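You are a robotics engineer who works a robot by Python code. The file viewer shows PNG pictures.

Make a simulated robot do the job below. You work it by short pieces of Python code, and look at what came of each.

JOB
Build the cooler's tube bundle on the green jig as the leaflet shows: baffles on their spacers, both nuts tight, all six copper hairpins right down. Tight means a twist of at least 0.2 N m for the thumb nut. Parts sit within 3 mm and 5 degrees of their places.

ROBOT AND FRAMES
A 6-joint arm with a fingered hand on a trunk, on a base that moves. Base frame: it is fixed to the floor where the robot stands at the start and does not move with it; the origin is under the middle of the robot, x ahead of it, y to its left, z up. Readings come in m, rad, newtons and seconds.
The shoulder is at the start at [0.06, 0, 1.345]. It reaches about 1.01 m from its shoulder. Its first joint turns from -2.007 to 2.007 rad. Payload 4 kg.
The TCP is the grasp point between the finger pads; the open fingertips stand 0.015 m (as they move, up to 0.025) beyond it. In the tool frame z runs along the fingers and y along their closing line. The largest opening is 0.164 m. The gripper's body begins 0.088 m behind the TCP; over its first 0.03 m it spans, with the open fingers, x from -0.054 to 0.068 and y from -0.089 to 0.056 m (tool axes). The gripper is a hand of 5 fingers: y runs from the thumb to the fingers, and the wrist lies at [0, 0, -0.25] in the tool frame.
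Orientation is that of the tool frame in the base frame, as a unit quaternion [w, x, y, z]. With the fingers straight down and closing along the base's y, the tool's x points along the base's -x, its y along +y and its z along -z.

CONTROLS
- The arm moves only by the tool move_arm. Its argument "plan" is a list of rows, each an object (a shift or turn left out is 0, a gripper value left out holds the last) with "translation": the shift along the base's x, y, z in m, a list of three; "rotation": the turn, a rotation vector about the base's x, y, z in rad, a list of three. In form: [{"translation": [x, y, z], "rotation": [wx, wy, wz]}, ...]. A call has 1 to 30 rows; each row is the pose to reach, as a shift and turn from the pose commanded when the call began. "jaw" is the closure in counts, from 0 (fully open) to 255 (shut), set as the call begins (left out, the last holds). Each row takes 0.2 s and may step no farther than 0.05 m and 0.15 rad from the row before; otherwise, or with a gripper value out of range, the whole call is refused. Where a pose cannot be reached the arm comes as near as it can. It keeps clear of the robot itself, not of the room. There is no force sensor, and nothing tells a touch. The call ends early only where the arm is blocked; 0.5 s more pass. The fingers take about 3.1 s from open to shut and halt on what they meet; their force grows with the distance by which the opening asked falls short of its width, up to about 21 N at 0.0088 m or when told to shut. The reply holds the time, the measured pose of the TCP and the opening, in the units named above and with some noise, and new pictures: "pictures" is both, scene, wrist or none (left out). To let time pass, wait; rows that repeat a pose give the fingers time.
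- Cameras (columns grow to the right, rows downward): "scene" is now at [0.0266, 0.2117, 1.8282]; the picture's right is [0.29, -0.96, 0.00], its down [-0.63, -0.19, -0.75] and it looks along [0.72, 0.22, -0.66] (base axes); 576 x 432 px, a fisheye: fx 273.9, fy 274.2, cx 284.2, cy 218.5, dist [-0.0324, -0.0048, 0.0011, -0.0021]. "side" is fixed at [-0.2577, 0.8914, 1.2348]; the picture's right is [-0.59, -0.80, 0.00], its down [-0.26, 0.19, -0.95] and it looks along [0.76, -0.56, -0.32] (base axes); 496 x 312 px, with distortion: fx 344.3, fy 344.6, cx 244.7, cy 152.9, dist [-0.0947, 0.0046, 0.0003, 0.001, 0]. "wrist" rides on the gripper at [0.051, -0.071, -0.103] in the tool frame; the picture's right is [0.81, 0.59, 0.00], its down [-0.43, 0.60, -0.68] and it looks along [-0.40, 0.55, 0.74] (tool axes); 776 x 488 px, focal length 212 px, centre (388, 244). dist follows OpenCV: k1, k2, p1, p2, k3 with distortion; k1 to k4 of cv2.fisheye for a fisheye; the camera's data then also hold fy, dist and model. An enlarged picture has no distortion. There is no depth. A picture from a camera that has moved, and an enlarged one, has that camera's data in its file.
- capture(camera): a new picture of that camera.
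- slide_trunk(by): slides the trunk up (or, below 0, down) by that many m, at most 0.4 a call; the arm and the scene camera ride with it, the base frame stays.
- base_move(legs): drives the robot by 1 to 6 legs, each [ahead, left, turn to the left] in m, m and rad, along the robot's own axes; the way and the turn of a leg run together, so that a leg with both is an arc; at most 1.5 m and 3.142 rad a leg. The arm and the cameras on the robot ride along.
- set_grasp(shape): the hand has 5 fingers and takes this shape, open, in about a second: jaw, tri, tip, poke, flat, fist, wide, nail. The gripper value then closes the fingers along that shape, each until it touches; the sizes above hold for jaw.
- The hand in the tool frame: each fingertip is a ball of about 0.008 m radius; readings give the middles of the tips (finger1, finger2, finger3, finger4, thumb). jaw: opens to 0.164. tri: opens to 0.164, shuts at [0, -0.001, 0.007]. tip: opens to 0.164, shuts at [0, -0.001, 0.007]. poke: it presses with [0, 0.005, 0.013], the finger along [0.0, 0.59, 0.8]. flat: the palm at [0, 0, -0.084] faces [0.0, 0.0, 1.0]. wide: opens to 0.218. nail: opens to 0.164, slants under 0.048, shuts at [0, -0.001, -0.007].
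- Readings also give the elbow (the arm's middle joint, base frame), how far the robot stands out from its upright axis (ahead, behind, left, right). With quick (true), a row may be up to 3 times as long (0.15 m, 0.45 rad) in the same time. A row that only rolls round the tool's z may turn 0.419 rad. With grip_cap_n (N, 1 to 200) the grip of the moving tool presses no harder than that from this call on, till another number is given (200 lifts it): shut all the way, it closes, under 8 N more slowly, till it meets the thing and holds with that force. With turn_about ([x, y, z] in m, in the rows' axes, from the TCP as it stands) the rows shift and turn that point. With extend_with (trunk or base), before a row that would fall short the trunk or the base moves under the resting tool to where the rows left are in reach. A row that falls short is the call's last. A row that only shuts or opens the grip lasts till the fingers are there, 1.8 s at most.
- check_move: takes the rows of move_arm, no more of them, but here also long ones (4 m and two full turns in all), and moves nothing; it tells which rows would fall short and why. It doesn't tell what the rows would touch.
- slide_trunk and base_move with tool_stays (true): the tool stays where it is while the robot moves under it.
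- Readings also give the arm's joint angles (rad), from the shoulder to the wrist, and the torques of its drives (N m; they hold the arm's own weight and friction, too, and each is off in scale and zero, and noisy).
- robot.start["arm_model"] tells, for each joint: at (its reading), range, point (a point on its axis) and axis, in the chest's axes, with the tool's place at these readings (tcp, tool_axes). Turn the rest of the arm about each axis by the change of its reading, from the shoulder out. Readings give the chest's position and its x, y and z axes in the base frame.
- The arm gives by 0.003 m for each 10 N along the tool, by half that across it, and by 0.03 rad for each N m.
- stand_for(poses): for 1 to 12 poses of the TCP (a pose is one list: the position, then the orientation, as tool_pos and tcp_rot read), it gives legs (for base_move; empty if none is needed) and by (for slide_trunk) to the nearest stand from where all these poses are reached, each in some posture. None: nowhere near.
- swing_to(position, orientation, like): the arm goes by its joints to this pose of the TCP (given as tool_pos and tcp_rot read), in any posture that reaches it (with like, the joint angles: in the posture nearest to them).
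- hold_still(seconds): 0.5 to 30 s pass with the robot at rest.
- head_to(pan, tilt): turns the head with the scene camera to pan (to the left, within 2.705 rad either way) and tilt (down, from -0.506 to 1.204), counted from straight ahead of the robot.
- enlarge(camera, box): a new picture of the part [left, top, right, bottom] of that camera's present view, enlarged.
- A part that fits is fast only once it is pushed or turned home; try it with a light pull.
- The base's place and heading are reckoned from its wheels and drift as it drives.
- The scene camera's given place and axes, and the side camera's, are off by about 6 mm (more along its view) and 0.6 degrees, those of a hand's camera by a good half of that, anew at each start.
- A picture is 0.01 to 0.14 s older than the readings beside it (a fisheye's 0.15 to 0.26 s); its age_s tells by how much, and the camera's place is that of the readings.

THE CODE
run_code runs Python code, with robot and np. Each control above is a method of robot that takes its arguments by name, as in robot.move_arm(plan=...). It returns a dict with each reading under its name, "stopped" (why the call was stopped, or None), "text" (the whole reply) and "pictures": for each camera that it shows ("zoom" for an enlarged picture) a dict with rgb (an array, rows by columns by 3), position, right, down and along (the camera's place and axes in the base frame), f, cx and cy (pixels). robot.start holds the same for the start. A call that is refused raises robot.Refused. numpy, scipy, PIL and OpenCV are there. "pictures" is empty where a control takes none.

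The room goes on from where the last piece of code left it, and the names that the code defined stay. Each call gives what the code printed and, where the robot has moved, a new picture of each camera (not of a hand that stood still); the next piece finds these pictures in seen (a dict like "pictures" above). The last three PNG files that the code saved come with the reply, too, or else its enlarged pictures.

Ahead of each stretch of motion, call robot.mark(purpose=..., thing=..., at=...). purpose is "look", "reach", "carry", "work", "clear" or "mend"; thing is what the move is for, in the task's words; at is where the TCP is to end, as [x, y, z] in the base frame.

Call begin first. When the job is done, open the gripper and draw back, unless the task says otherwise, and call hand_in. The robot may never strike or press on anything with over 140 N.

Request:
begin()

```text
The code runs in /workdir/runs/start0.
time_s: 0.0
tool_pos: [0.472, -0.1795, 1.1922]
tcp_rot: [-0.001, 0.0, 1.0, 0.001]
gripper_width: 0.1639
shape: jaw
fingertips: [[0.0854, -0.0275, 0.0074], [0.0526, 0.0728, 0.0073], [-0.0532, 0.0733, 0.0068], [-0.085, -0.0277, 0.0072], [0.0, -0.0907, 0.0068]]
joint angles: [0.414, 0.229, 0.0, 2.058, 0.0, 0.853, -1.984]
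joint torques: [0.02, -15.63, 1.59, -8.19, -0.2, 0.01, -0.07]
elbow: [0.1674, -0.0471, 1.6772]
trunk travel left (down, up): [-0.873, 0.117]
robot x, y, heading: [0.0014, 0.0006, 0.006]
stands out: [0.569, 0.308, 0.308, 0.308]
chest position: [0.0014, 0.0006, 1.344]
chest axes: [[1.0, 0.0, -0.001], [0.0, 1.0, -0.0003], [0.001, 0.0003, 1.0]]
head pan, tilt: [0.295, 0.719]
at 0 s; pictures: scene, wrist, side
```

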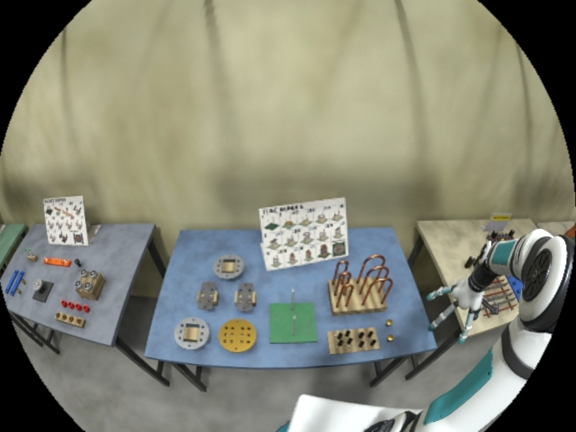

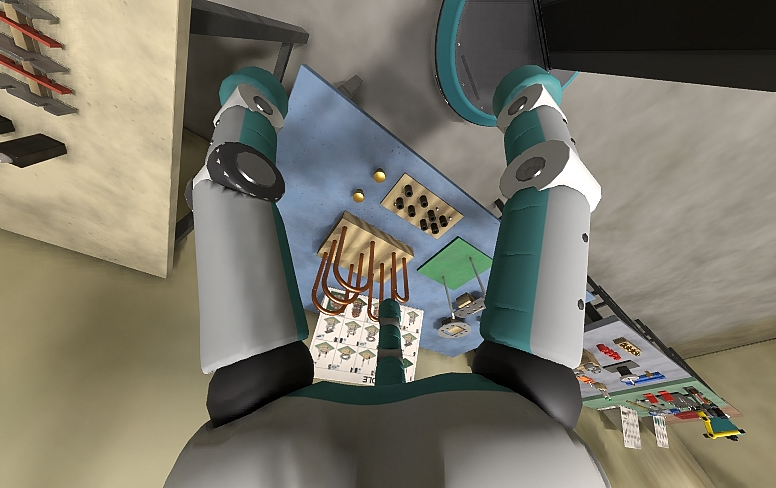

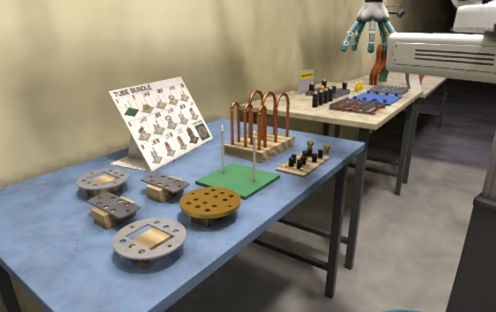

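```python
from PIL import Image
import cv2, json
print(robot.start.keys())
print(robot.start['arm_model'])
print(robot.start['text'])
def sv(rgb,name,s=1):
    im=Image.fromarray(np.asarray(rgb).astype(np.uint8))
    if s!=1: im=im.resize((int(im.width*s),int(im.height*s)),Image.LANCZOS)
    im.save(name)
r=robot.enlarge(camera='scene',box=[255,192,355,272])
z=r['pictures']['zoom']; print({k:v for k,v in z.items() if k!='rgb'}, z['rgb'].shape)
sv(z['rgb'],'a.png')
r=robot.enlarge(camera='side',box=[105,72,220,175])
z2=r['pictures']['zoom']; sv(z2['rgb'],'b.png');print(z2['rgb'].shape)
r=robot.enlarge(camera='scene',box=[165,245,410,365])
z3=r['pictures']['zoom']; sv(z3['rgb'],'c.png');print(z3['rgb'].shape)
```

```text
dict_keys(['stopped', 'text', 'time_s', 'tool_pos', 'tcp_rot', 'gripper_width', 'shape', 'fingertips', 'joint angles', 'joint torques', 'elbow', 'trunk travel left (down, up)', 'robot x, y, heading', 'stands out', 'chest position', 'chest axes', 'head pan, tilt', 'pictures', 'arm_model'])
{'at': [0.41294, 0.22899, 0.0, 2.05862, -0.00017, 0.85416, -1.98374], 'range': [[-1.95477, 1.95477], [-0.31416, 2.70526], [0.0, 0.0], [0.03491, 2.56563], [-2.86234, 2.86234], [-1.41372, 1.41372], [-3.00197, 3.00197]], 'point': [[0.0587, -0.0003, -0.0996], [0.0586, -0.0004, 0.0004], [0.0805, -0.01, 0.1035], [0.1664, -0.0478, 0.3352], [0.2792, -0.0972, 0.2797], [0.4692, -0.1804, 0.0993], [0.4693, -0.1803, 0.0293]], 'axis': [[0.001, 0.0003, -1.0], [0.4014, 0.9159, 0.0007], [0.0, 0.0, 0.0], [0.4014, 0.9159, 0.0007], [0.6912, -0.3024, -0.6563], [0.4013, 0.916, 0.0005], [0.0009, 0.0002, -1.0]], 'slides': [False, False, False, False, False, False, False], 'tcp': [0.4694, -0.1803, -0.1507], 'tool_axes': [[-1.0, 0.0, -0.0009], [0.0, 1.0, 0.0002], [0.0009, 0.0002, -1.0]]}
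time_s: 0.0
tool_pos: [0.472, -0.1795, 1.1922]
tcp_rot: [-0.001, 0.0, 1.0, 0.001]
gripper_width: 0.1639
shape: jaw
fingertips: [[0.0854, -0.0275, 0.0074], [0.0526, 0.0728, 0.0073], [-0.0532, 0.0733, 0.0068], [-0.085, -0.0277, 0.0072], [0.0, -0.0907, 0.0068]]
joint angles: [0.414, 0.229, 0.0, 2.058, 0.0, 0.853, -1.984]
joint torques: [0.02, -15.63, 1.59, -8.19, -0.2, 0.01, -0.07]
elbow: [0.1674, -0.0471, 1.6772]
trunk travel left (down, up): [-0.873, 0.117]
robot x, y, heading: [0.0014, 0.0006, 0.006]
stands out: [0.569, 0.308, 0.308, 0.308]
chest position: [0.0014, 0.0006, 1.344]
chest axes: [[1.0, 0.0, -0.001], [0.0, 1.0, -0.0003], [0.001, 0.0003, 1.0]]
head pan, tilt: [0.295, 0.719]
{'position': array([0.0266, 0.2117, 1.8282]), 'right': array([ 0.2905, -0.9569,  0.    ]), 'down': array([-0.6311, -0.1916, -0.7517]), 'along': array([ 0.7193,  0.2184, -0.6595]), 'f': 1524.7, 'cx': 165.6, 'cy': 208.8, 'age_s': 0.229} (576, 576, 3)
(312, 496, 3)
(576, 576, 3)
at 0 s; pictures: a.png, b.png, c.png
```

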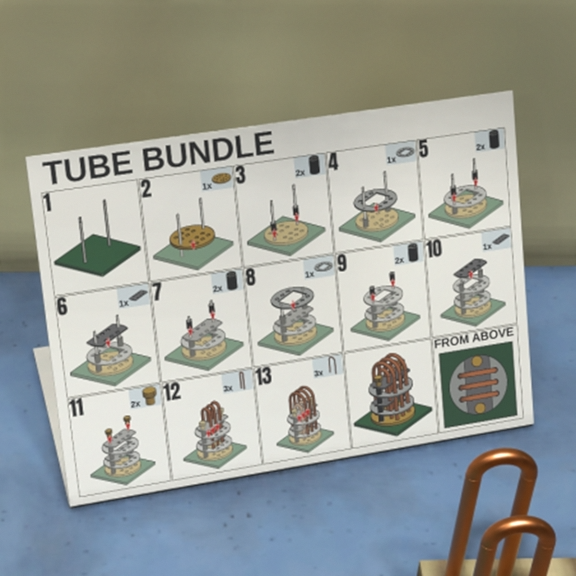

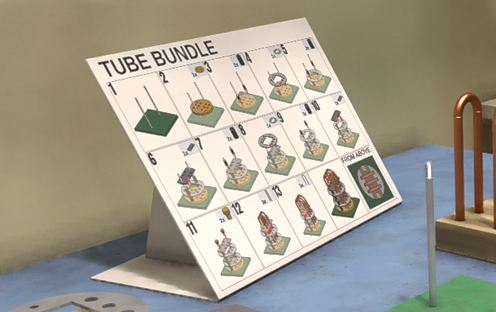

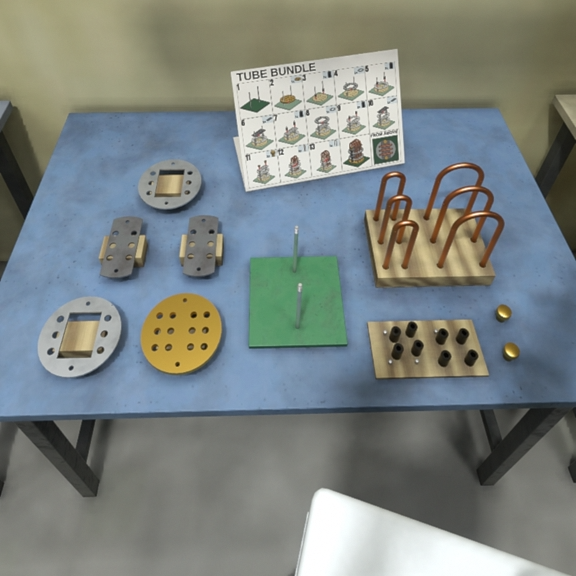

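```python
sv(z['rgb'][100:520,20:560],'a.png',2.6)
def zoom(cam,box):
    return robot.enlarge(camera=cam,box=[int(b) for b in box])['pictures']['zoom']
Z={}
Z['l1']=zoom('scene',[168,270,264,366])
Z['l2']=zoom('scene',[180,240,276,336])
Z['m']=zoom('scene',[245,270,341,366])
Z['r1']=zoom('scene',[310,270,406,366])
Z['r2']=zoom('scene',[310,240,406,336])
sv(np.hstack([Z['l1']['rgb'],Z['l2']['rgb']]),'b.png',1.4)
sv(np.hstack([Z['m']['rgb'],Z['r1']['rgb'],Z['r2']['rgb']]),'c.png',1.1)
```

```text
at 0 s; pictures: a.png, b.png, c.png
```

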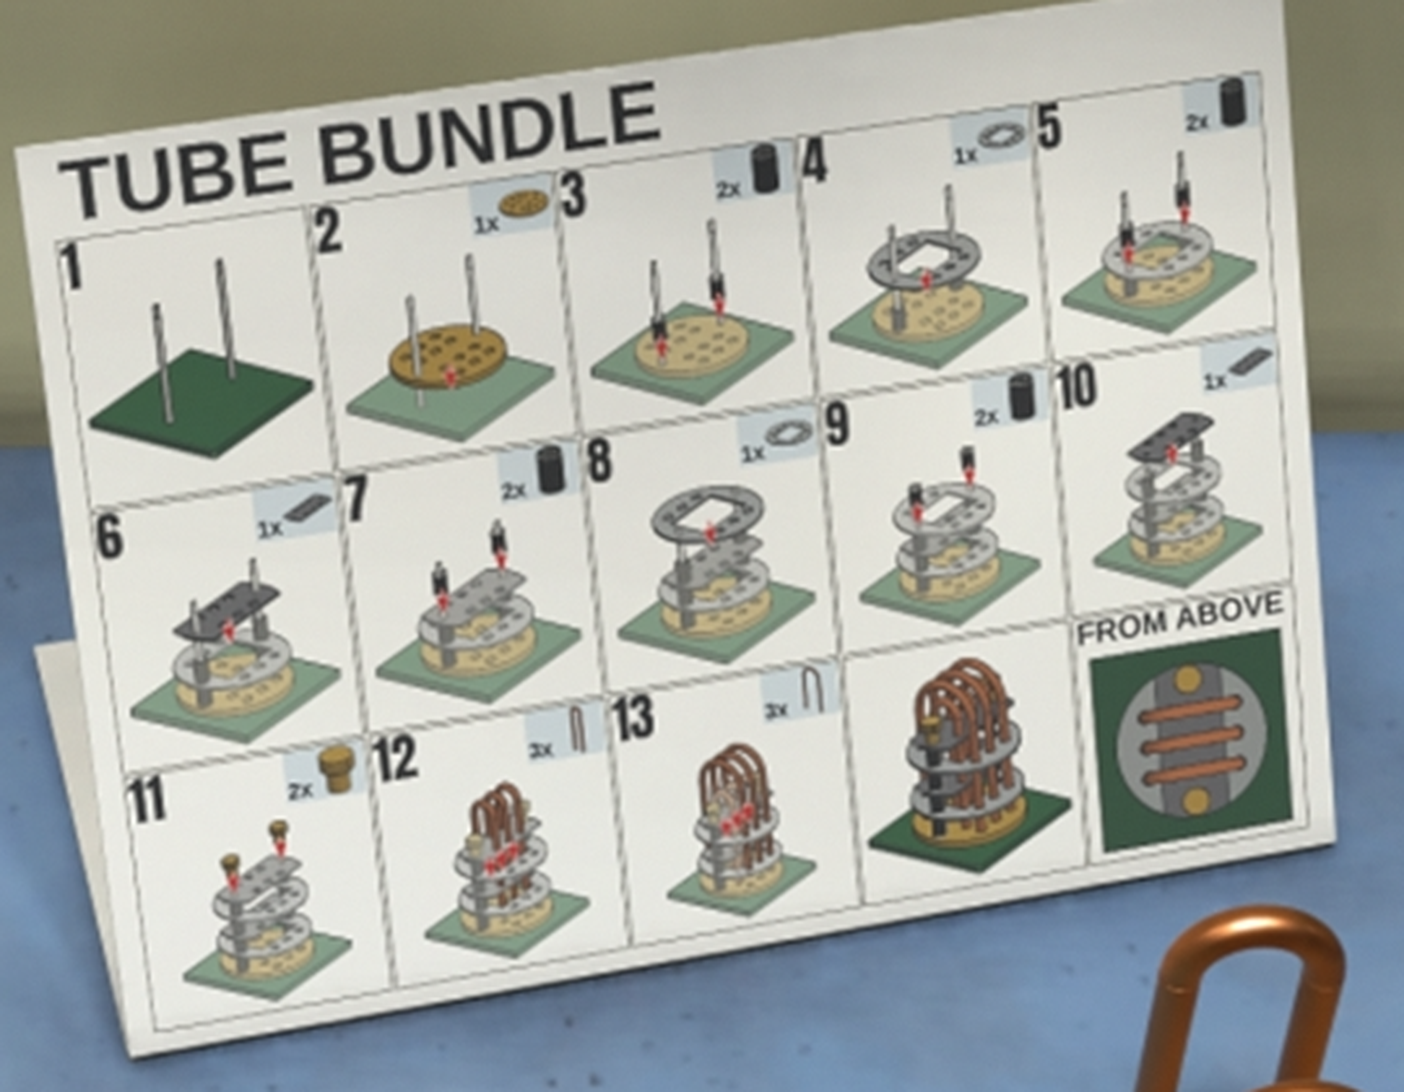

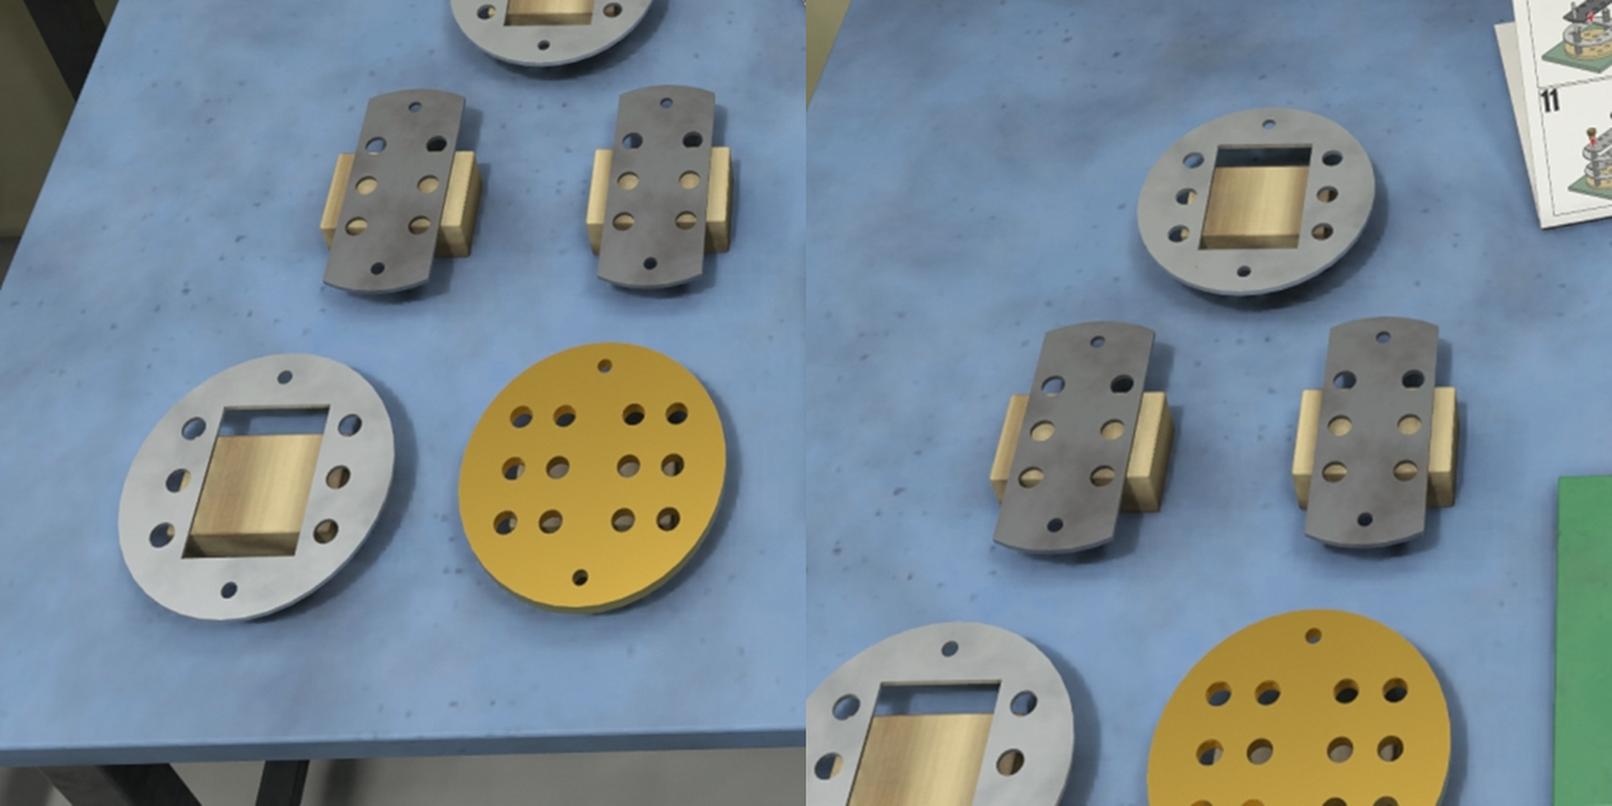

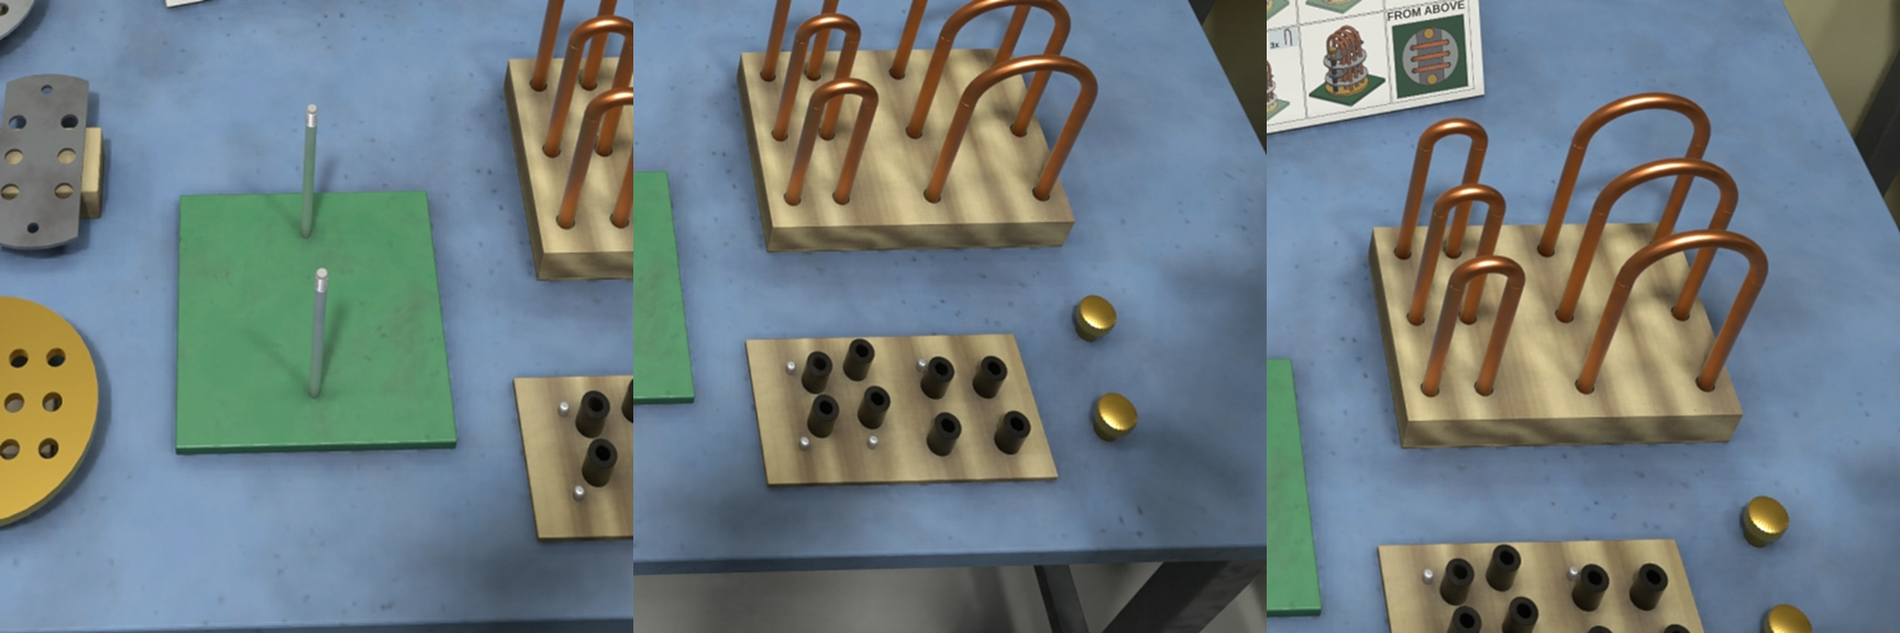

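```python
import time
Z['s1']=zoom('side',[265,130,348,182])
Z['s2']=zoom('side',[180,115,300,200])
Z['s3']=zoom('side',[205,85,305,165])
Z['s4']=zoom('side',[170,175,253,232])
Z['s5']=zoom('side',[100,210,200,275])
Z['s6']=zoom('side',[70,160,200,240])
for k in ['s1','s2','s3','s4','s5','s6']: print(k,{a:v for a,v in Z[k].items() if a!='rgb'})
sv(np.vstack([np.hstack([Z['s1']['rgb'],Z['s2']['rgb']]),np.hstack([Z['s3']['rgb'],Z['s4']['rgb']]),np.hstack([Z['s5']['rgb'],Z['s6']['rgb']])]),'a.png',1.7)
Z['w1']=zoom('wrist',[340,155,470,245])
Z['w2']=zoom('wrist',[400,230,510,345])
sv(np.vstack([Z['w1']['rgb'],Z['w2']['rgb']]),'b.png',1.5)
print({a:v for a,v in Z['w1'].items() if a!='rgb'})
for c in ['scene','side','wrist']: print(c,{a:v for a,v in robot.start['pictures'][c].items() if a!='rgb'})
```

```text
s1 {'position': array([-0.2577,  0.8914,  1.2348]), 'right': array([-0.5936, -0.8048,  0.    ]), 'down': array([-0.2596,  0.1914, -0.9466]), 'along': array([ 0.7618, -0.5618, -0.3225]), 'f': 2036.9, 'cx': -120.4, 'cy': 137.3, 'age_s': 0.096}
s2 {'position': array([-0.2577,  0.8914,  1.2348]), 'right': array([-0.5936, -0.8048,  0.    ]), 'down': array([-0.2596,  0.1914, -0.9466]), 'along': array([ 0.7618, -0.5618, -0.3225]), 'f': 1255.6, 'cx': 265.4, 'cy': 138.8, 'age_s': 0.096}
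s3 {'position': array([-0.2577,  0.8914,  1.2348]), 'right': array([-0.5936, -0.8048,  0.    ]), 'down': array([-0.2596,  0.1914, -0.9466]), 'along': array([ 0.7618, -0.5618, -0.3225]), 'f': 1334.7, 'cx': 207.8, 'cy': 264.7, 'age_s': 0.096}
s4 {'position': array([-0.2577,  0.8914,  1.2348]), 'right': array([-0.5936, -0.8048,  0.    ]), 'down': array([-0.2596,  0.1914, -0.9466]), 'along': array([ 0.7618, -0.5618, -0.3225]), 'f': 1858.3, 'cx': 429.1, 'cy': -119.5, 'age_s': 0.096}
s5 {'position': array([-0.2577,  0.8914,  1.2348]), 'right': array([-0.5936, -0.8048,  0.    ]), 'down': array([-0.2596,  0.1914, -0.9466]), 'along': array([ 0.7618, -0.5618, -0.3225]), 'f': 1564.6, 'cx': 689.4, 'cy': -260.4, 'age_s': 0.096}
s6 {'position': array([-0.2577,  0.8914,  1.2348]), 'right': array([-0.5936, -0.8048,  0.    ]), 'down': array([-0.2596,  0.1914, -0.9466]), 'along': array([ 0.7618, -0.5618, -0.3225]), 'f': 1255.1, 'cx': 659.1, 'cy': -21.2, 'age_s': 0.096}
{'position': array([ 0.4204, -0.2502,  1.2947]), 'right': array([-8.088e-01,  5.880e-01,  1.000e-04]), 'down': array([0.4326, 0.5949, 0.6774]), 'along': array([ 0.3983,  0.548 , -0.7357]), 'f': 1152.0, 'cx': 295.8, 'cy': 482.6, 'age_s': 0.089}
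scene {'position': array([0.0266, 0.2117, 1.8282]), 'right': array([ 0.2905, -0.9569,  0.    ]), 'down': array([-0.6311, -0.1916, -0.7517]), 'along': array([ 0.7193,  0.2184, -0.6595]), 'f': 273.9, 'cx': 284.2, 'cy': 218.5, 'fy': 274.2, 'dist': array([-0.0324, -0.0048,  0.0011, -0.0021]), 'model': 'fisheye', 'age_s': 0.229}
side {'position': array([-0.2577,  0.8914,  1.2348]), 'right': array([-0.5936, -0.8048,  0.    ]), 'down': array([-0.2596,  0.1914, -0.9466]), 'along': array([ 0.7618, -0.5618, -0.3225]), 'f': 344.3, 'cx': 244.7, 'cy': 152.9, 'fy': 344.6, 'dist': array([-0.0947,  0.0046,  0.0003,  0.001 ,  0.    ]), 'model': 'radial', 'age_s': 0.096}
wrist {'position': array([ 0.4204, -0.2502,  1.2947]), 'right': array([-8.088e-01,  5.880e-01,  1.000e-04]), 'down': array([0.4326, 0.5949, 0.6774]), 'along': array([ 0.3983,  0.548 , -0.7357]), 'f': 212.5, 'cx': 388.0, 'cy': 244.0, 'age_s': 0.089}
at 0 s; pictures: a.png, b.png
```

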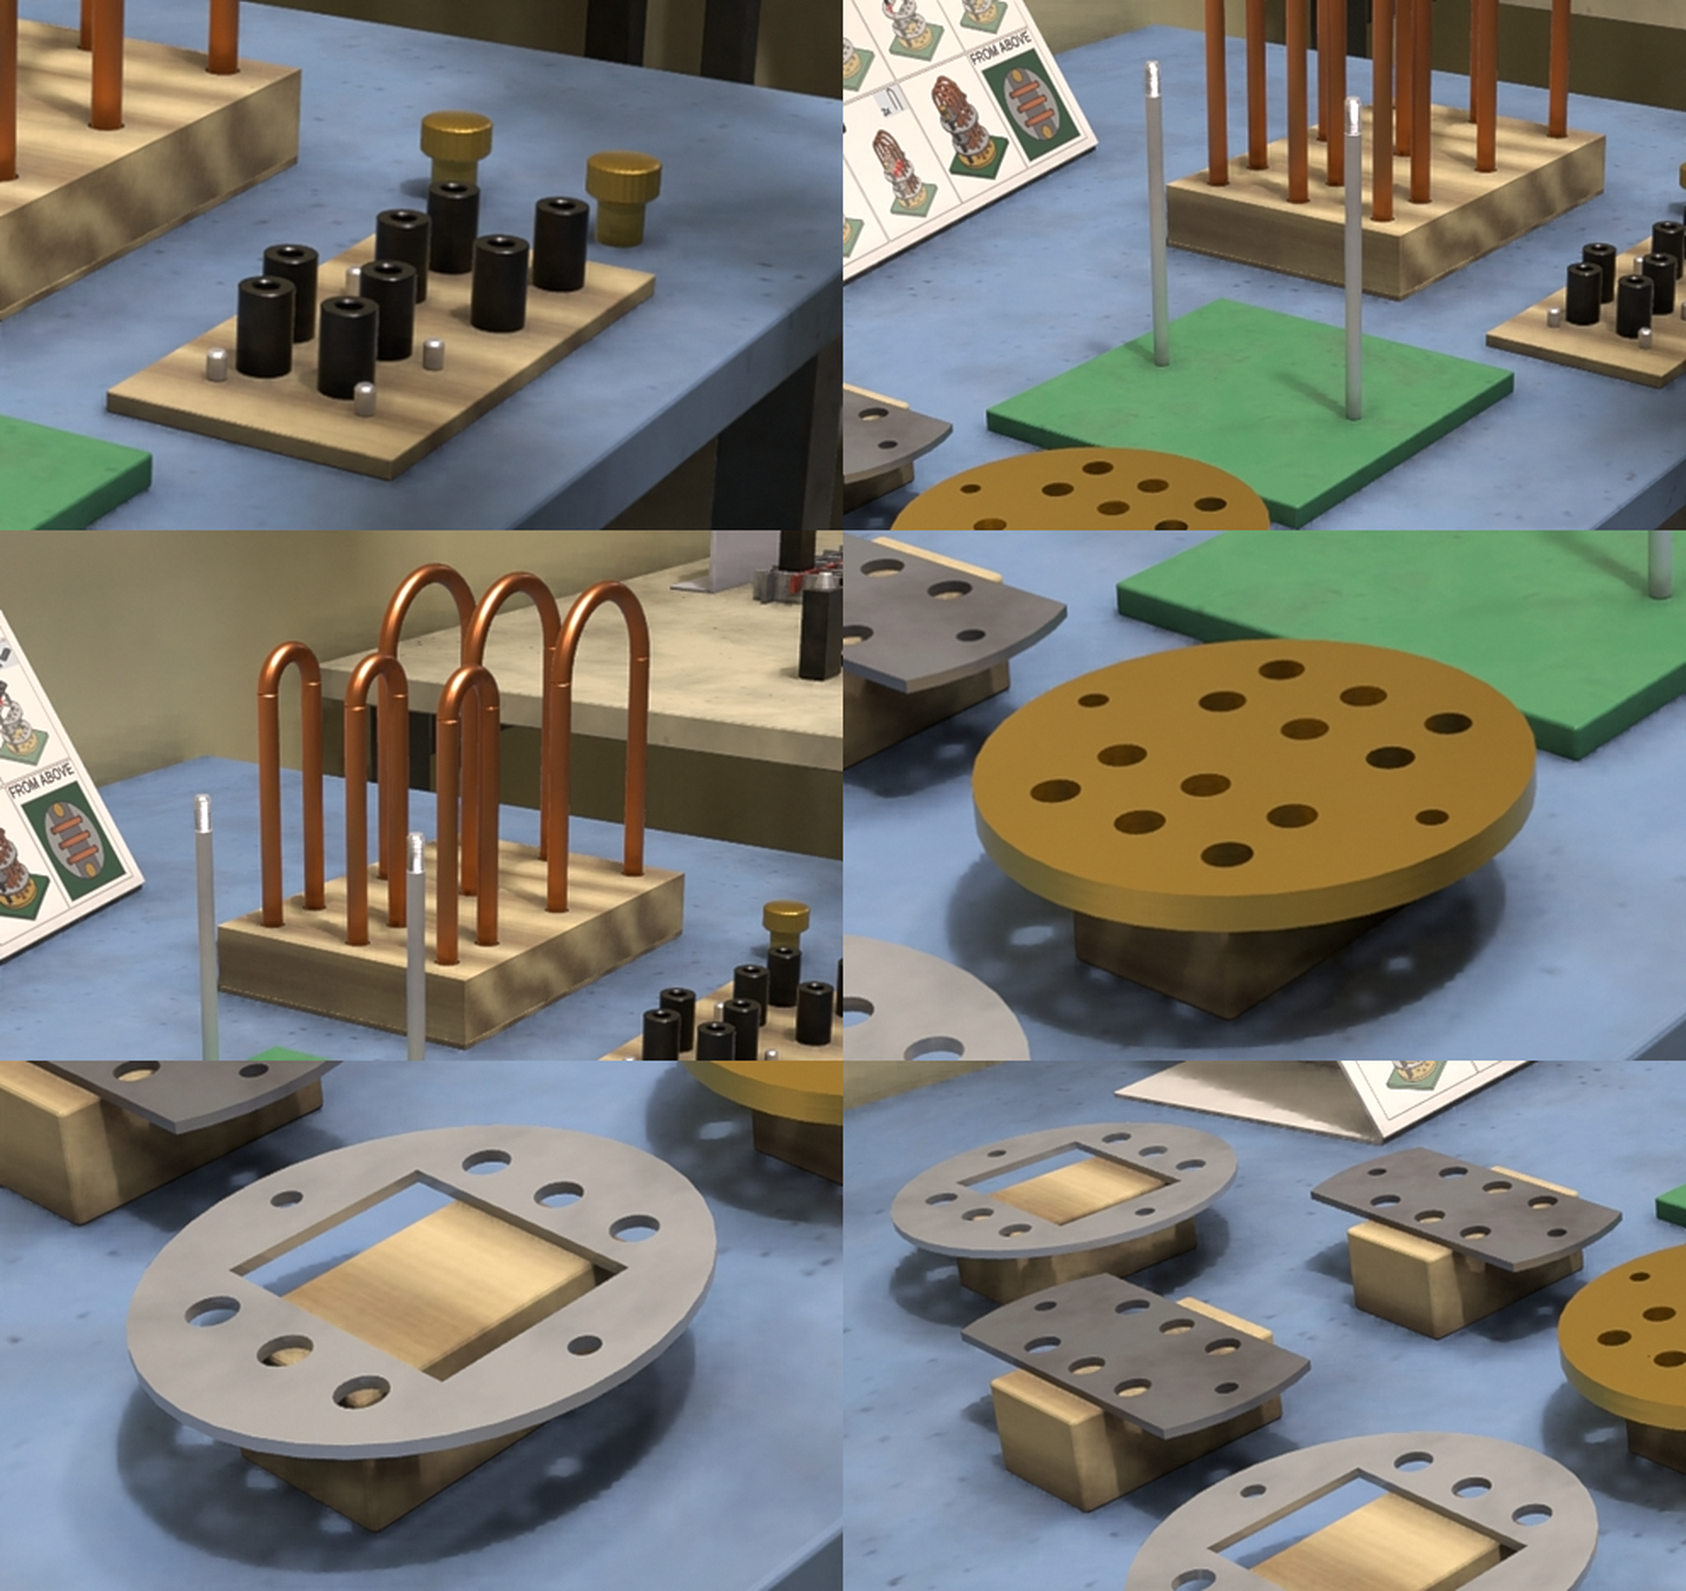

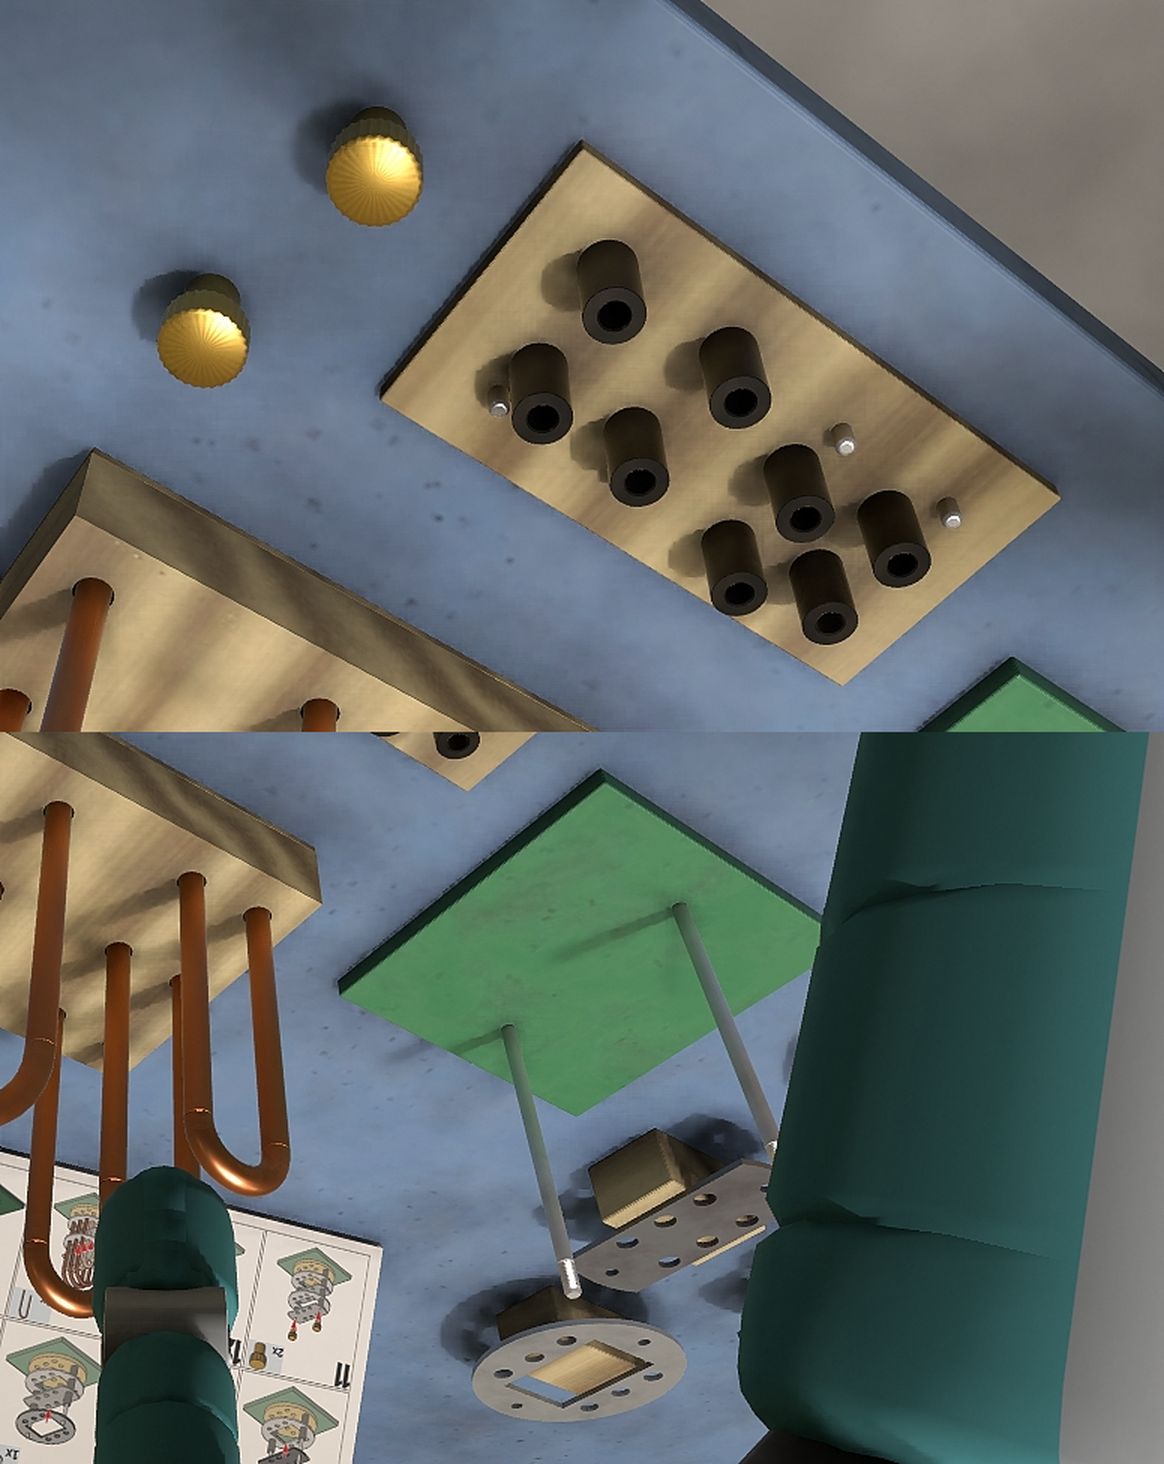

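```python
from scipy.spatial.transform import Rotation as Rot
from scipy.optimize import least_squares
def Rm(p): return np.array([p['right'],p['down'],p['along']],float)
def ray(p,uv):
    d=np.array([(uv[0]-p['cx'])/p['f'],(uv[1]-p['cy'])/p['f'],1.0])@Rm(p)
    return np.array(p['position'],float),d/np.linalg.norm(d)
def proj(p,X):
    c=(np.asarray(X,float)-p['position'])@Rm(p).T
    return np.stack([c[...,0]/c[...,2]*p['f']+p['cx'],c[...,1]/c[...,2]*p['f']+p['cy']],-1)
def tri(obs):
    A=np.zeros((3,3));b=np.zeros(3)
    rs=[ray(p,uv) for p,uv in obs]
    for o,d in rs:
        M=np.eye(3)-np.outer(d,d);A+=M;b+=M@o
    X=np.linalg.solve(A,b)
    return X,[np.linalg.norm(np.cross(X-o,d)) for o,d in rs]
def onz(p,uv,z):
    o,d=ray(p,uv); return o+d*(z-o[2])/d[2]
np.set_printoptions(precision=4,suppress=True,linewidth=160)
m=lambda x,y:(Z['m'],(x/1.1,y/1.1))
s2=lambda x,y:(Z['s2'],((x-843)/1.7,y/1.7))
w2=lambda x,y:(Z['w2'],(x/1.5,(y-732)/1.5))
P={'ftop':[m(312,108),s2(1151,62),w2(572,1293)],'ntop':[m(321,272),s2(1353,98)],
'fb':[m(305,234),s2(1161,364),w2(508,1028)],'nb':[m(314,394),s2(1354,417),w2(680,906)],
'FL':[m(181,195),s2(986,410),w2(577,1116)],'FR':[m(426,192),s2(1222,298),w2(341,994)],'NR':[m(456,441),s2(1513,372),w2(604,781)],'NL':[m(177,447),s2(1296,507)]}
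for k,o in P.items():
    X,e=tri(o);print(k,X,np.array(e))
```

```text
ftop [0.6013 0.3451 0.9751] [0.012  0.0034 0.01  ]
ntop [0.477  0.312  0.9804] [0.004 0.004]
fb [0.5997 0.3454 0.8169] [0.013  0.0031 0.0116]
nb [0.4864 0.3083 0.8171] [0.0121 0.0035 0.0109]
FL [0.6034 0.4447 0.8164] [0.0127 0.0023 0.0118]
FR [0.6597 0.266  0.8172] [0.0133 0.0032 0.0116]
NR [0.4838 0.2086 0.8163] [0.0121 0.0043 0.0107]
NL [0.4151 0.3891 0.8223] [0.0045 0.0045]
at 0 s; pictures: none, as the robot has not moved
```

```python
def mk(key,s,ox=0,oy=0): return lambda x,y:(Z[key],((x-ox+0.5)/s-0.5,(y-oy+0.5)/s-0.5),key)
m=mk('m',1.1);s2=mk('s2',1.7,843);w2=mk('w2',1.5,0,732);w1=mk('w1',1.5);s1=mk('s1',1.7);s3=mk('s3',1.7,0,530);s4=mk('s4',1.7,843,530);s5=mk('s5',1.7,0,1061);s6=mk('s6',1.7,843,1061)
l1=mk('l1',1.4);l2=mk('l2',1.4,806.4);r1=mk('r1',1.1,633.6);r2=mk('r2',1.1,1267.2)
P={'ftop':[m(312,108),s2(1151,62),w2(572,1293)],'ntop':[m(321,272),s2(1353,98)],
'j_fb':[m(305,234),s2(1161,364),w2(508,1028)],'j_nb':[m(314,394),s2(1354,417),w2(680,906)],
'j_FL':[m(181,195),s2(986,410),w2(577,1116)],'j_FR':[m(426,192),s2(1222,298),w2(341,994)],'j_NR':[m(456,441),s2(1513,372),w2(604,781)],'j_NL':[m(177,447),s2(1296,507)]}
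def add(pre,f1,a,f2,b,f3=None,c=None):
    for i in range(len(a)):
        P[f'{pre}_{i}']=[f1(*a[i]),f2(*b[i])]+([f3(*c[i])] if f3 else [])
add('br',l1,[(604,365),(580,577),(521,416),(513,468),(505,522),(564,415),(557,467),(550,521),(633,414),(628,465),(622,520),(677,413),(672,464),(667,518)],
 s4,[(1093,700),(1432,817),(1055,791),(1139,822),(1226,854),(1122,755),(1205,785),(1292,816),(1222,701),(1304,729),(1390,757),(1281,669),(1363,695),(1448,723)])
add('R1',l1,[(284,376),(229,590),(193,428),(178,480),(162,534),(349,424),(337,477),(324,531)],s5,[(287,1198),(584,1345),(213,1311),(285,1351),(361,1391),(487,1161),(559,1194),(634,1228)])
add('S1',l1,[(415,106),(377,268),(375,145),(366,185),(356,226),(436,144),(428,184),(419,225)],s6,[(1045,1306),(1227,1388),(1043,1344),(1087,1365),(1132,1387),(1132,1307),(1176,1326),(1221,1346)])
add('S2',l1,[(666,103),(650,263),(632,141),(628,181),(623,221),(692,140),(689,179),(686,220)],s6,[(1377,1171),(1555,1232),(1385,1201),(1430,1216),(1474,1232),(1452,1172),(1496,1187),(1542,1202)])
add('R2',l2,[(1269,124),(1243,271),(1193,160),(1186,196),(1178,233),(1332,158),(1326,194),(1321,231)],s6,[(996,1153),(1144,1212),(941,1198),(977,1214),(1015,1230),(1116,1137),(1153,1151),(1190,1164)])
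add('sp',r1,[(819,361),(860,348),(941,366),(992,365),(825,404),(876,395),(947,422),(1015,420)],w1,[(830,622),(739,593),(640,481),(542,418),(901,565),(805,518),(740,401),(614,315)],s1,[(267,286),(291,253),(403,217),(454,189),(348,304),(388,268),(500,242),(561,204)])
add('nut',r1,[(1096,311),(1115,410)],w1,[(203,349),(375,180)],s1,[(457,120),(623,161)])
P['hb_NL']=[r1(767,226),s3(465,978),w2(321,901)];P['hb_NR']=[r1(1074,221),s3(684,873),w1(78,515)];P['hb_FL']=[r1(738,54),s3(219,927)]
P['sb_NL']=[r1(769,483),s1(391,460),w1(1060,497)];P['sb_NR']=[r1(1057,476),s1(655,273),w1(584,149)];P['sb_FL']=[r1(746,340),s1(107,391),w1(843,685)];P['sb_FR']=[r1(1012,334),w1(382,399)]
def camof(key): return {'s':'side','w':'wrist'}.get(key[0],'scene')
def corr(p,c):
    q=dict(p);R=Rm(p);q['position']=np.array(p['position'])+c[:3]@R
    R2=Rot.from_rotvec(c[3:6]).as_matrix().T@R
    q['right'],q['down'],q['along']=R2;return q
names=list(P);X0=np.array([tri([(a,b) for a,b,_ in P[k]])[0] for k in names])
def grp(k):
    g=k.split('_')[0]
    return {'R1':'pl','R2':'pl','S1':'pl','S2':'pl','ftop':'top','ntop':'top'}.get(g,g)
def res(x):
    C={'scene':x[:6],'side':x[6:12],'wrist':x[12:18]};X=x[18:].reshape(-1,3);r=[]
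    for k,Xi in zip(names,X):
        for p,uv,key in P[k]: r+=list((proj(corr(p,C[camof(key)]),Xi)-uv)/0.8)
    for c,s in (('scene',1),('side',1),('wrist',.55)): r+=list(C[c]/np.array([.0035,.0035,.006,.006,.006,.006])/s)
    G={}
    for k,Xi in zip(names,X): G.setdefault(grp(k),[]).append(Xi[2])
    for g,v in G.items(): r+=list((np.array(v)-np.mean(v))/0.0003)
    return np.array(r)
s=least_squares(res,np.r_[np.zeros(18),X0.ravel()],x_scale=0.001)
print(s.x[:18].reshape(3,6),np.sqrt(np.mean(s.fun**2)))
C0={'scene':s.x[:6],'side':s.x[6:12],'wrist':s.x[12:18]}
W=dict(zip(names,s.x[18:].reshape(-1,3)))
o=(W['j_fb']+W['j_nb'])/2;d=(W['j_FL']-W['j_NL']+W['j_FR']-W['j_NR']);th=np.arctan2(d[1],d[0]);print(o,th)
Rj=Rot.from_euler('z',th).as_matrix()
for k in names: print(k,W[k],np.round((W[k]-o)@Rj*1000,1))
```

```text
[[-0.0021 -0.0009 -0.0042  0.0162  0.0094  0.0006]
 [ 0.0017 -0.0006  0.0027 -0.0053 -0.0088  0.0089]
 [-0.0003 -0.0002  0.0018  0.0063 -0.0005  0.0003]] 0.56555946613934
[0.5541 0.3275 0.8114] 0.3147261833693609
ftop [0.6117 0.3454 0.9716] [ 60.3  -0.8 160.2]
ntop [0.497  0.3088 0.9718] [-60.1  -0.1 160.3]
j_fb [0.6115 0.3463 0.8114] [60.4  0.1 -0. ]
j_nb [0.4968 0.3087 0.8115] [-60.4  -0.1   0. ]
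j_FL [0.6154 0.4462 0.8114] [95.  93.9 -0.1]
j_FR [0.6723 0.2665 0.8114] [ 93.5 -94.6  -0.1]
j_NR [0.4937 0.2084 0.8112] [-94.3 -94.6  -0.3]
j_NL [0.4359 0.3877 0.8113] [-93.8  93.8  -0.1]
br_0 [0.4673 0.531  0.8507] [-19.5 220.4  39.2]
br_1 [0.3531 0.4939 0.8506] [-139.6  220.5   39.2]
br_2 [0.425  0.5645 0.8506] [-49.4 265.3  39.2]
br_3 [0.3964 0.5553 0.8506] [-79.5 265.5  39.2]
br_4 [0.368  0.5461 0.8506] [-109.3  265.5   39.2]
br_5 [0.4327 0.5407 0.8507] [-49.5 240.3  39.2]
br_6 [0.404  0.5316 0.8506] [-79.6 240.6  39.2]
br_7 [0.3754 0.5223 0.8506] [-109.6  240.6   39.2]
br_8 [0.4448 0.5028 0.8507] [-49.7 200.5  39.2]
br_9 [0.4165 0.4936 0.8506] [-79.5 200.5  39.2]
br_10 [0.3876 0.4844 0.8507] [-109.8  200.7   39.3]
br_11 [0.4528 0.4788 0.8506] [-49.5 175.2  39.2]
br_12 [0.4242 0.4697 0.8507] [-79.5 175.4  39.2]
br_13 [0.3954 0.4606 0.8507] [-109.7  175.7   39.2]
R1_0 [0.4091 0.7115 0.8452] [-19.  410.   33.7]
R1_1 [0.2948 0.6746 0.8451] [-139.2  410.3   33.6]
R1_2 [0.3664 0.745  0.8451] [-49.3 455.1  33.7]
R1_3 [0.338  0.7358 0.845 ] [-79.2 455.2  33.6]
R1_4 [0.3098 0.7266 0.8451] [-108.8  455.1   33.7]
R1_5 [0.3943 0.6594 0.8452] [-49.2 365.1  33.7]
R1_6 [0.3653 0.6503 0.8452] [-79.6 365.4  33.7]
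R1_7 [0.3368 0.6413 0.8452] [-109.6  365.7   33.8]
S1_0 [0.6026 0.7321 0.8451] [171.3 369.8  33.6]
S1_1 [0.4877 0.6951 0.8451] [ 50.6 370.1  33.7]
S1_2 [0.5673 0.7418 0.8452] [140.7 389.8  33.7]
S1_3 [0.5387 0.7324 0.8451] [110.7 389.8  33.7]
S1_4 [0.5104 0.7234 0.8451] [ 80.9 390.   33.6]
S1_5 [0.5797 0.7039 0.8451] [140.8 350.   33.6]
S1_6 [0.5511 0.6946 0.8451] [110.8 350.   33.6]
S1_7 [0.5228 0.6857 0.8451] [ 81.  350.3  33.6]
S2_0 [0.6541 0.5704 0.8451] [170.2 200.   33.7]
S2_1 [0.5403 0.5338 0.8451] [ 50.7 200.5  33.6]
S2_2 [0.6193 0.5803 0.8451] [140.3 220.2  33.6]
S2_3 [0.5906 0.5707 0.8451] [109.9 220.   33.6]
S2_4 [0.5626 0.562  0.845 ] [ 80.7 220.4  33.6]
S2_5 [0.6318 0.5425 0.8451] [140.4 180.4  33.6]
S2_6 [0.6033 0.5332 0.845 ] [110.5 180.4  33.6]
S2_7 [0.5748 0.5237 0.845 ] [ 80.4 180.2  33.6]
R2_0 [0.789  0.7083 0.8451] [341.3 289.4  33.6]
R2_1 [0.6743 0.6717 0.8451] [220.8 290.1  33.6]
R2_2 [0.7463 0.742  0.8451] [311.  334.6  33.7]
R2_3 [0.7178 0.7327 0.8451] [281.1 334.6  33.6]
R2_4 [0.6892 0.7234 0.8451] [251.  334.7  33.7]
R2_5 [0.774  0.6562 0.8451] [310.9 244.5  33.7]
R2_6 [0.7449 0.6472 0.8451] [280.4 245.   33.7]
R2_7 [0.7167 0.6382 0.8451] [250.8 245.1  33.7]
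sp_0 [0.5321 0.1244 0.8378] [ -83.9 -186.3   26.4]
sp_1 [0.5508 0.0956 0.8378] [ -75.  -219.5   26.4]
sp_2 [0.554  0.0377 0.8379] [ -89.8 -275.5   26.4]
sp_3 [0.5659 0.0005 0.8378] [ -90.  -314.6   26.3]
sp_4 [0.502  0.1164 0.8379] [-114.9 -184.5   26.5]
sp_5 [0.5187 0.0813 0.838 ] [-109.9 -223.2   26.5]
sp_6 [0.5142 0.031  0.8378] [-129.8 -269.5   26.4]
sp_7 [ 0.5295 -0.0162  0.8378] [-129.8 -319.2   26.4]
nut_0 [ 0.637  -0.0765  0.8311] [ -46.2 -409.8   19.7]
nut_1 [ 0.5627 -0.088   0.831 ] [-120.5 -397.7   19.5]
hb_NL [0.6306 0.1748 0.8394] [  25.5 -168.8   27.9]
hb_NR [ 0.7052 -0.0583  0.8396] [  24.3 -413.6   28.1]
hb_FL [0.7895 0.227  0.8395] [ 192.7 -168.4   28.1]
sb_NL [0.4506 0.1462 0.8076] [-154.6 -140.4   -3.9]
sb_NR [ 0.5145 -0.052   0.8078] [-155.2 -348.6   -3.6]
sb_FL [0.5492 0.1787 0.8077] [ -50.8 -140.    -3.8]
sb_FR [ 0.6132 -0.0197  0.8077] [ -51.3 -348.5   -3.7]
at 0 s; pictures: none, as the robot has not moved
```

```python
for i in range(6):
    r=robot.capture(camera='wrist')
    print(r['text'] if i==0 else '', {k:r[k] for k in r if k in('time_s','tool_pos','tcp_rot','joint torques','robot x, y, heading','joint angles')})
    p=r['pictures']['wrist'];print(p['position'],p['right'],p['along'])
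for i in range(3):
    p=robot.capture(camera='scene')['pictures']['scene'];print(p['position'],p['right'],p['along'])
import os;print(os.cpu_count())
```

```text
taken {}
[ 0.4204 -0.2502  1.2947] [-0.8088  0.588   0.0001] [ 0.3983  0.548  -0.7357]
 {}
[ 0.4204 -0.2502  1.2947] [-0.8088  0.588   0.0001] [ 0.3983  0.548  -0.7357]
 {}
[ 0.4204 -0.2502  1.2947] [-0.8088  0.588   0.0001] [ 0.3983  0.548  -0.7357]
 {}
[ 0.4204 -0.2502  1.2947] [-0.8088  0.588   0.0001] [ 0.3983  0.548  -0.7357]
 {}
[ 0.4204 -0.2502  1.2947] [-0.8088  0.588   0.0001] [ 0.3983  0.548  -0.7357]
 {}
[ 0.4204 -0.2502  1.2947] [-0.8088  0.588   0.0001] [ 0.3983  0.548  -0.7357]
[0.0266 0.2117 1.8282] [ 0.2905 -0.9569  0.    ] [ 0.7193  0.2184 -0.6595]
[0.0266 0.2117 1.8282] [ 0.2905 -0.9569  0.    ] [ 0.7193  0.2184 -0.6595]
[0.0266 0.2117 1.8282] [ 0.2905 -0.9569  0.    ] [ 0.7193  0.2184 -0.6595]
2
at 0 s; pictures: none, as the robot has not moved
```

```python
Z['h1']=zoom('scene',[415,240,530,355])
Z['h2']=zoom('side',[325,0,425,63])
sv(Z['h1']['rgb'],'a.png',1.8);sv(Z['h2']['rgb'],'b.png',2.5)
Z['h3']=zoom('side',[300,0,496,312]);sv(Z['h3']['rgb'],'c.png',2.5)
```

```text
at 0 s; pictures: a.png, b.png, c.png
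```

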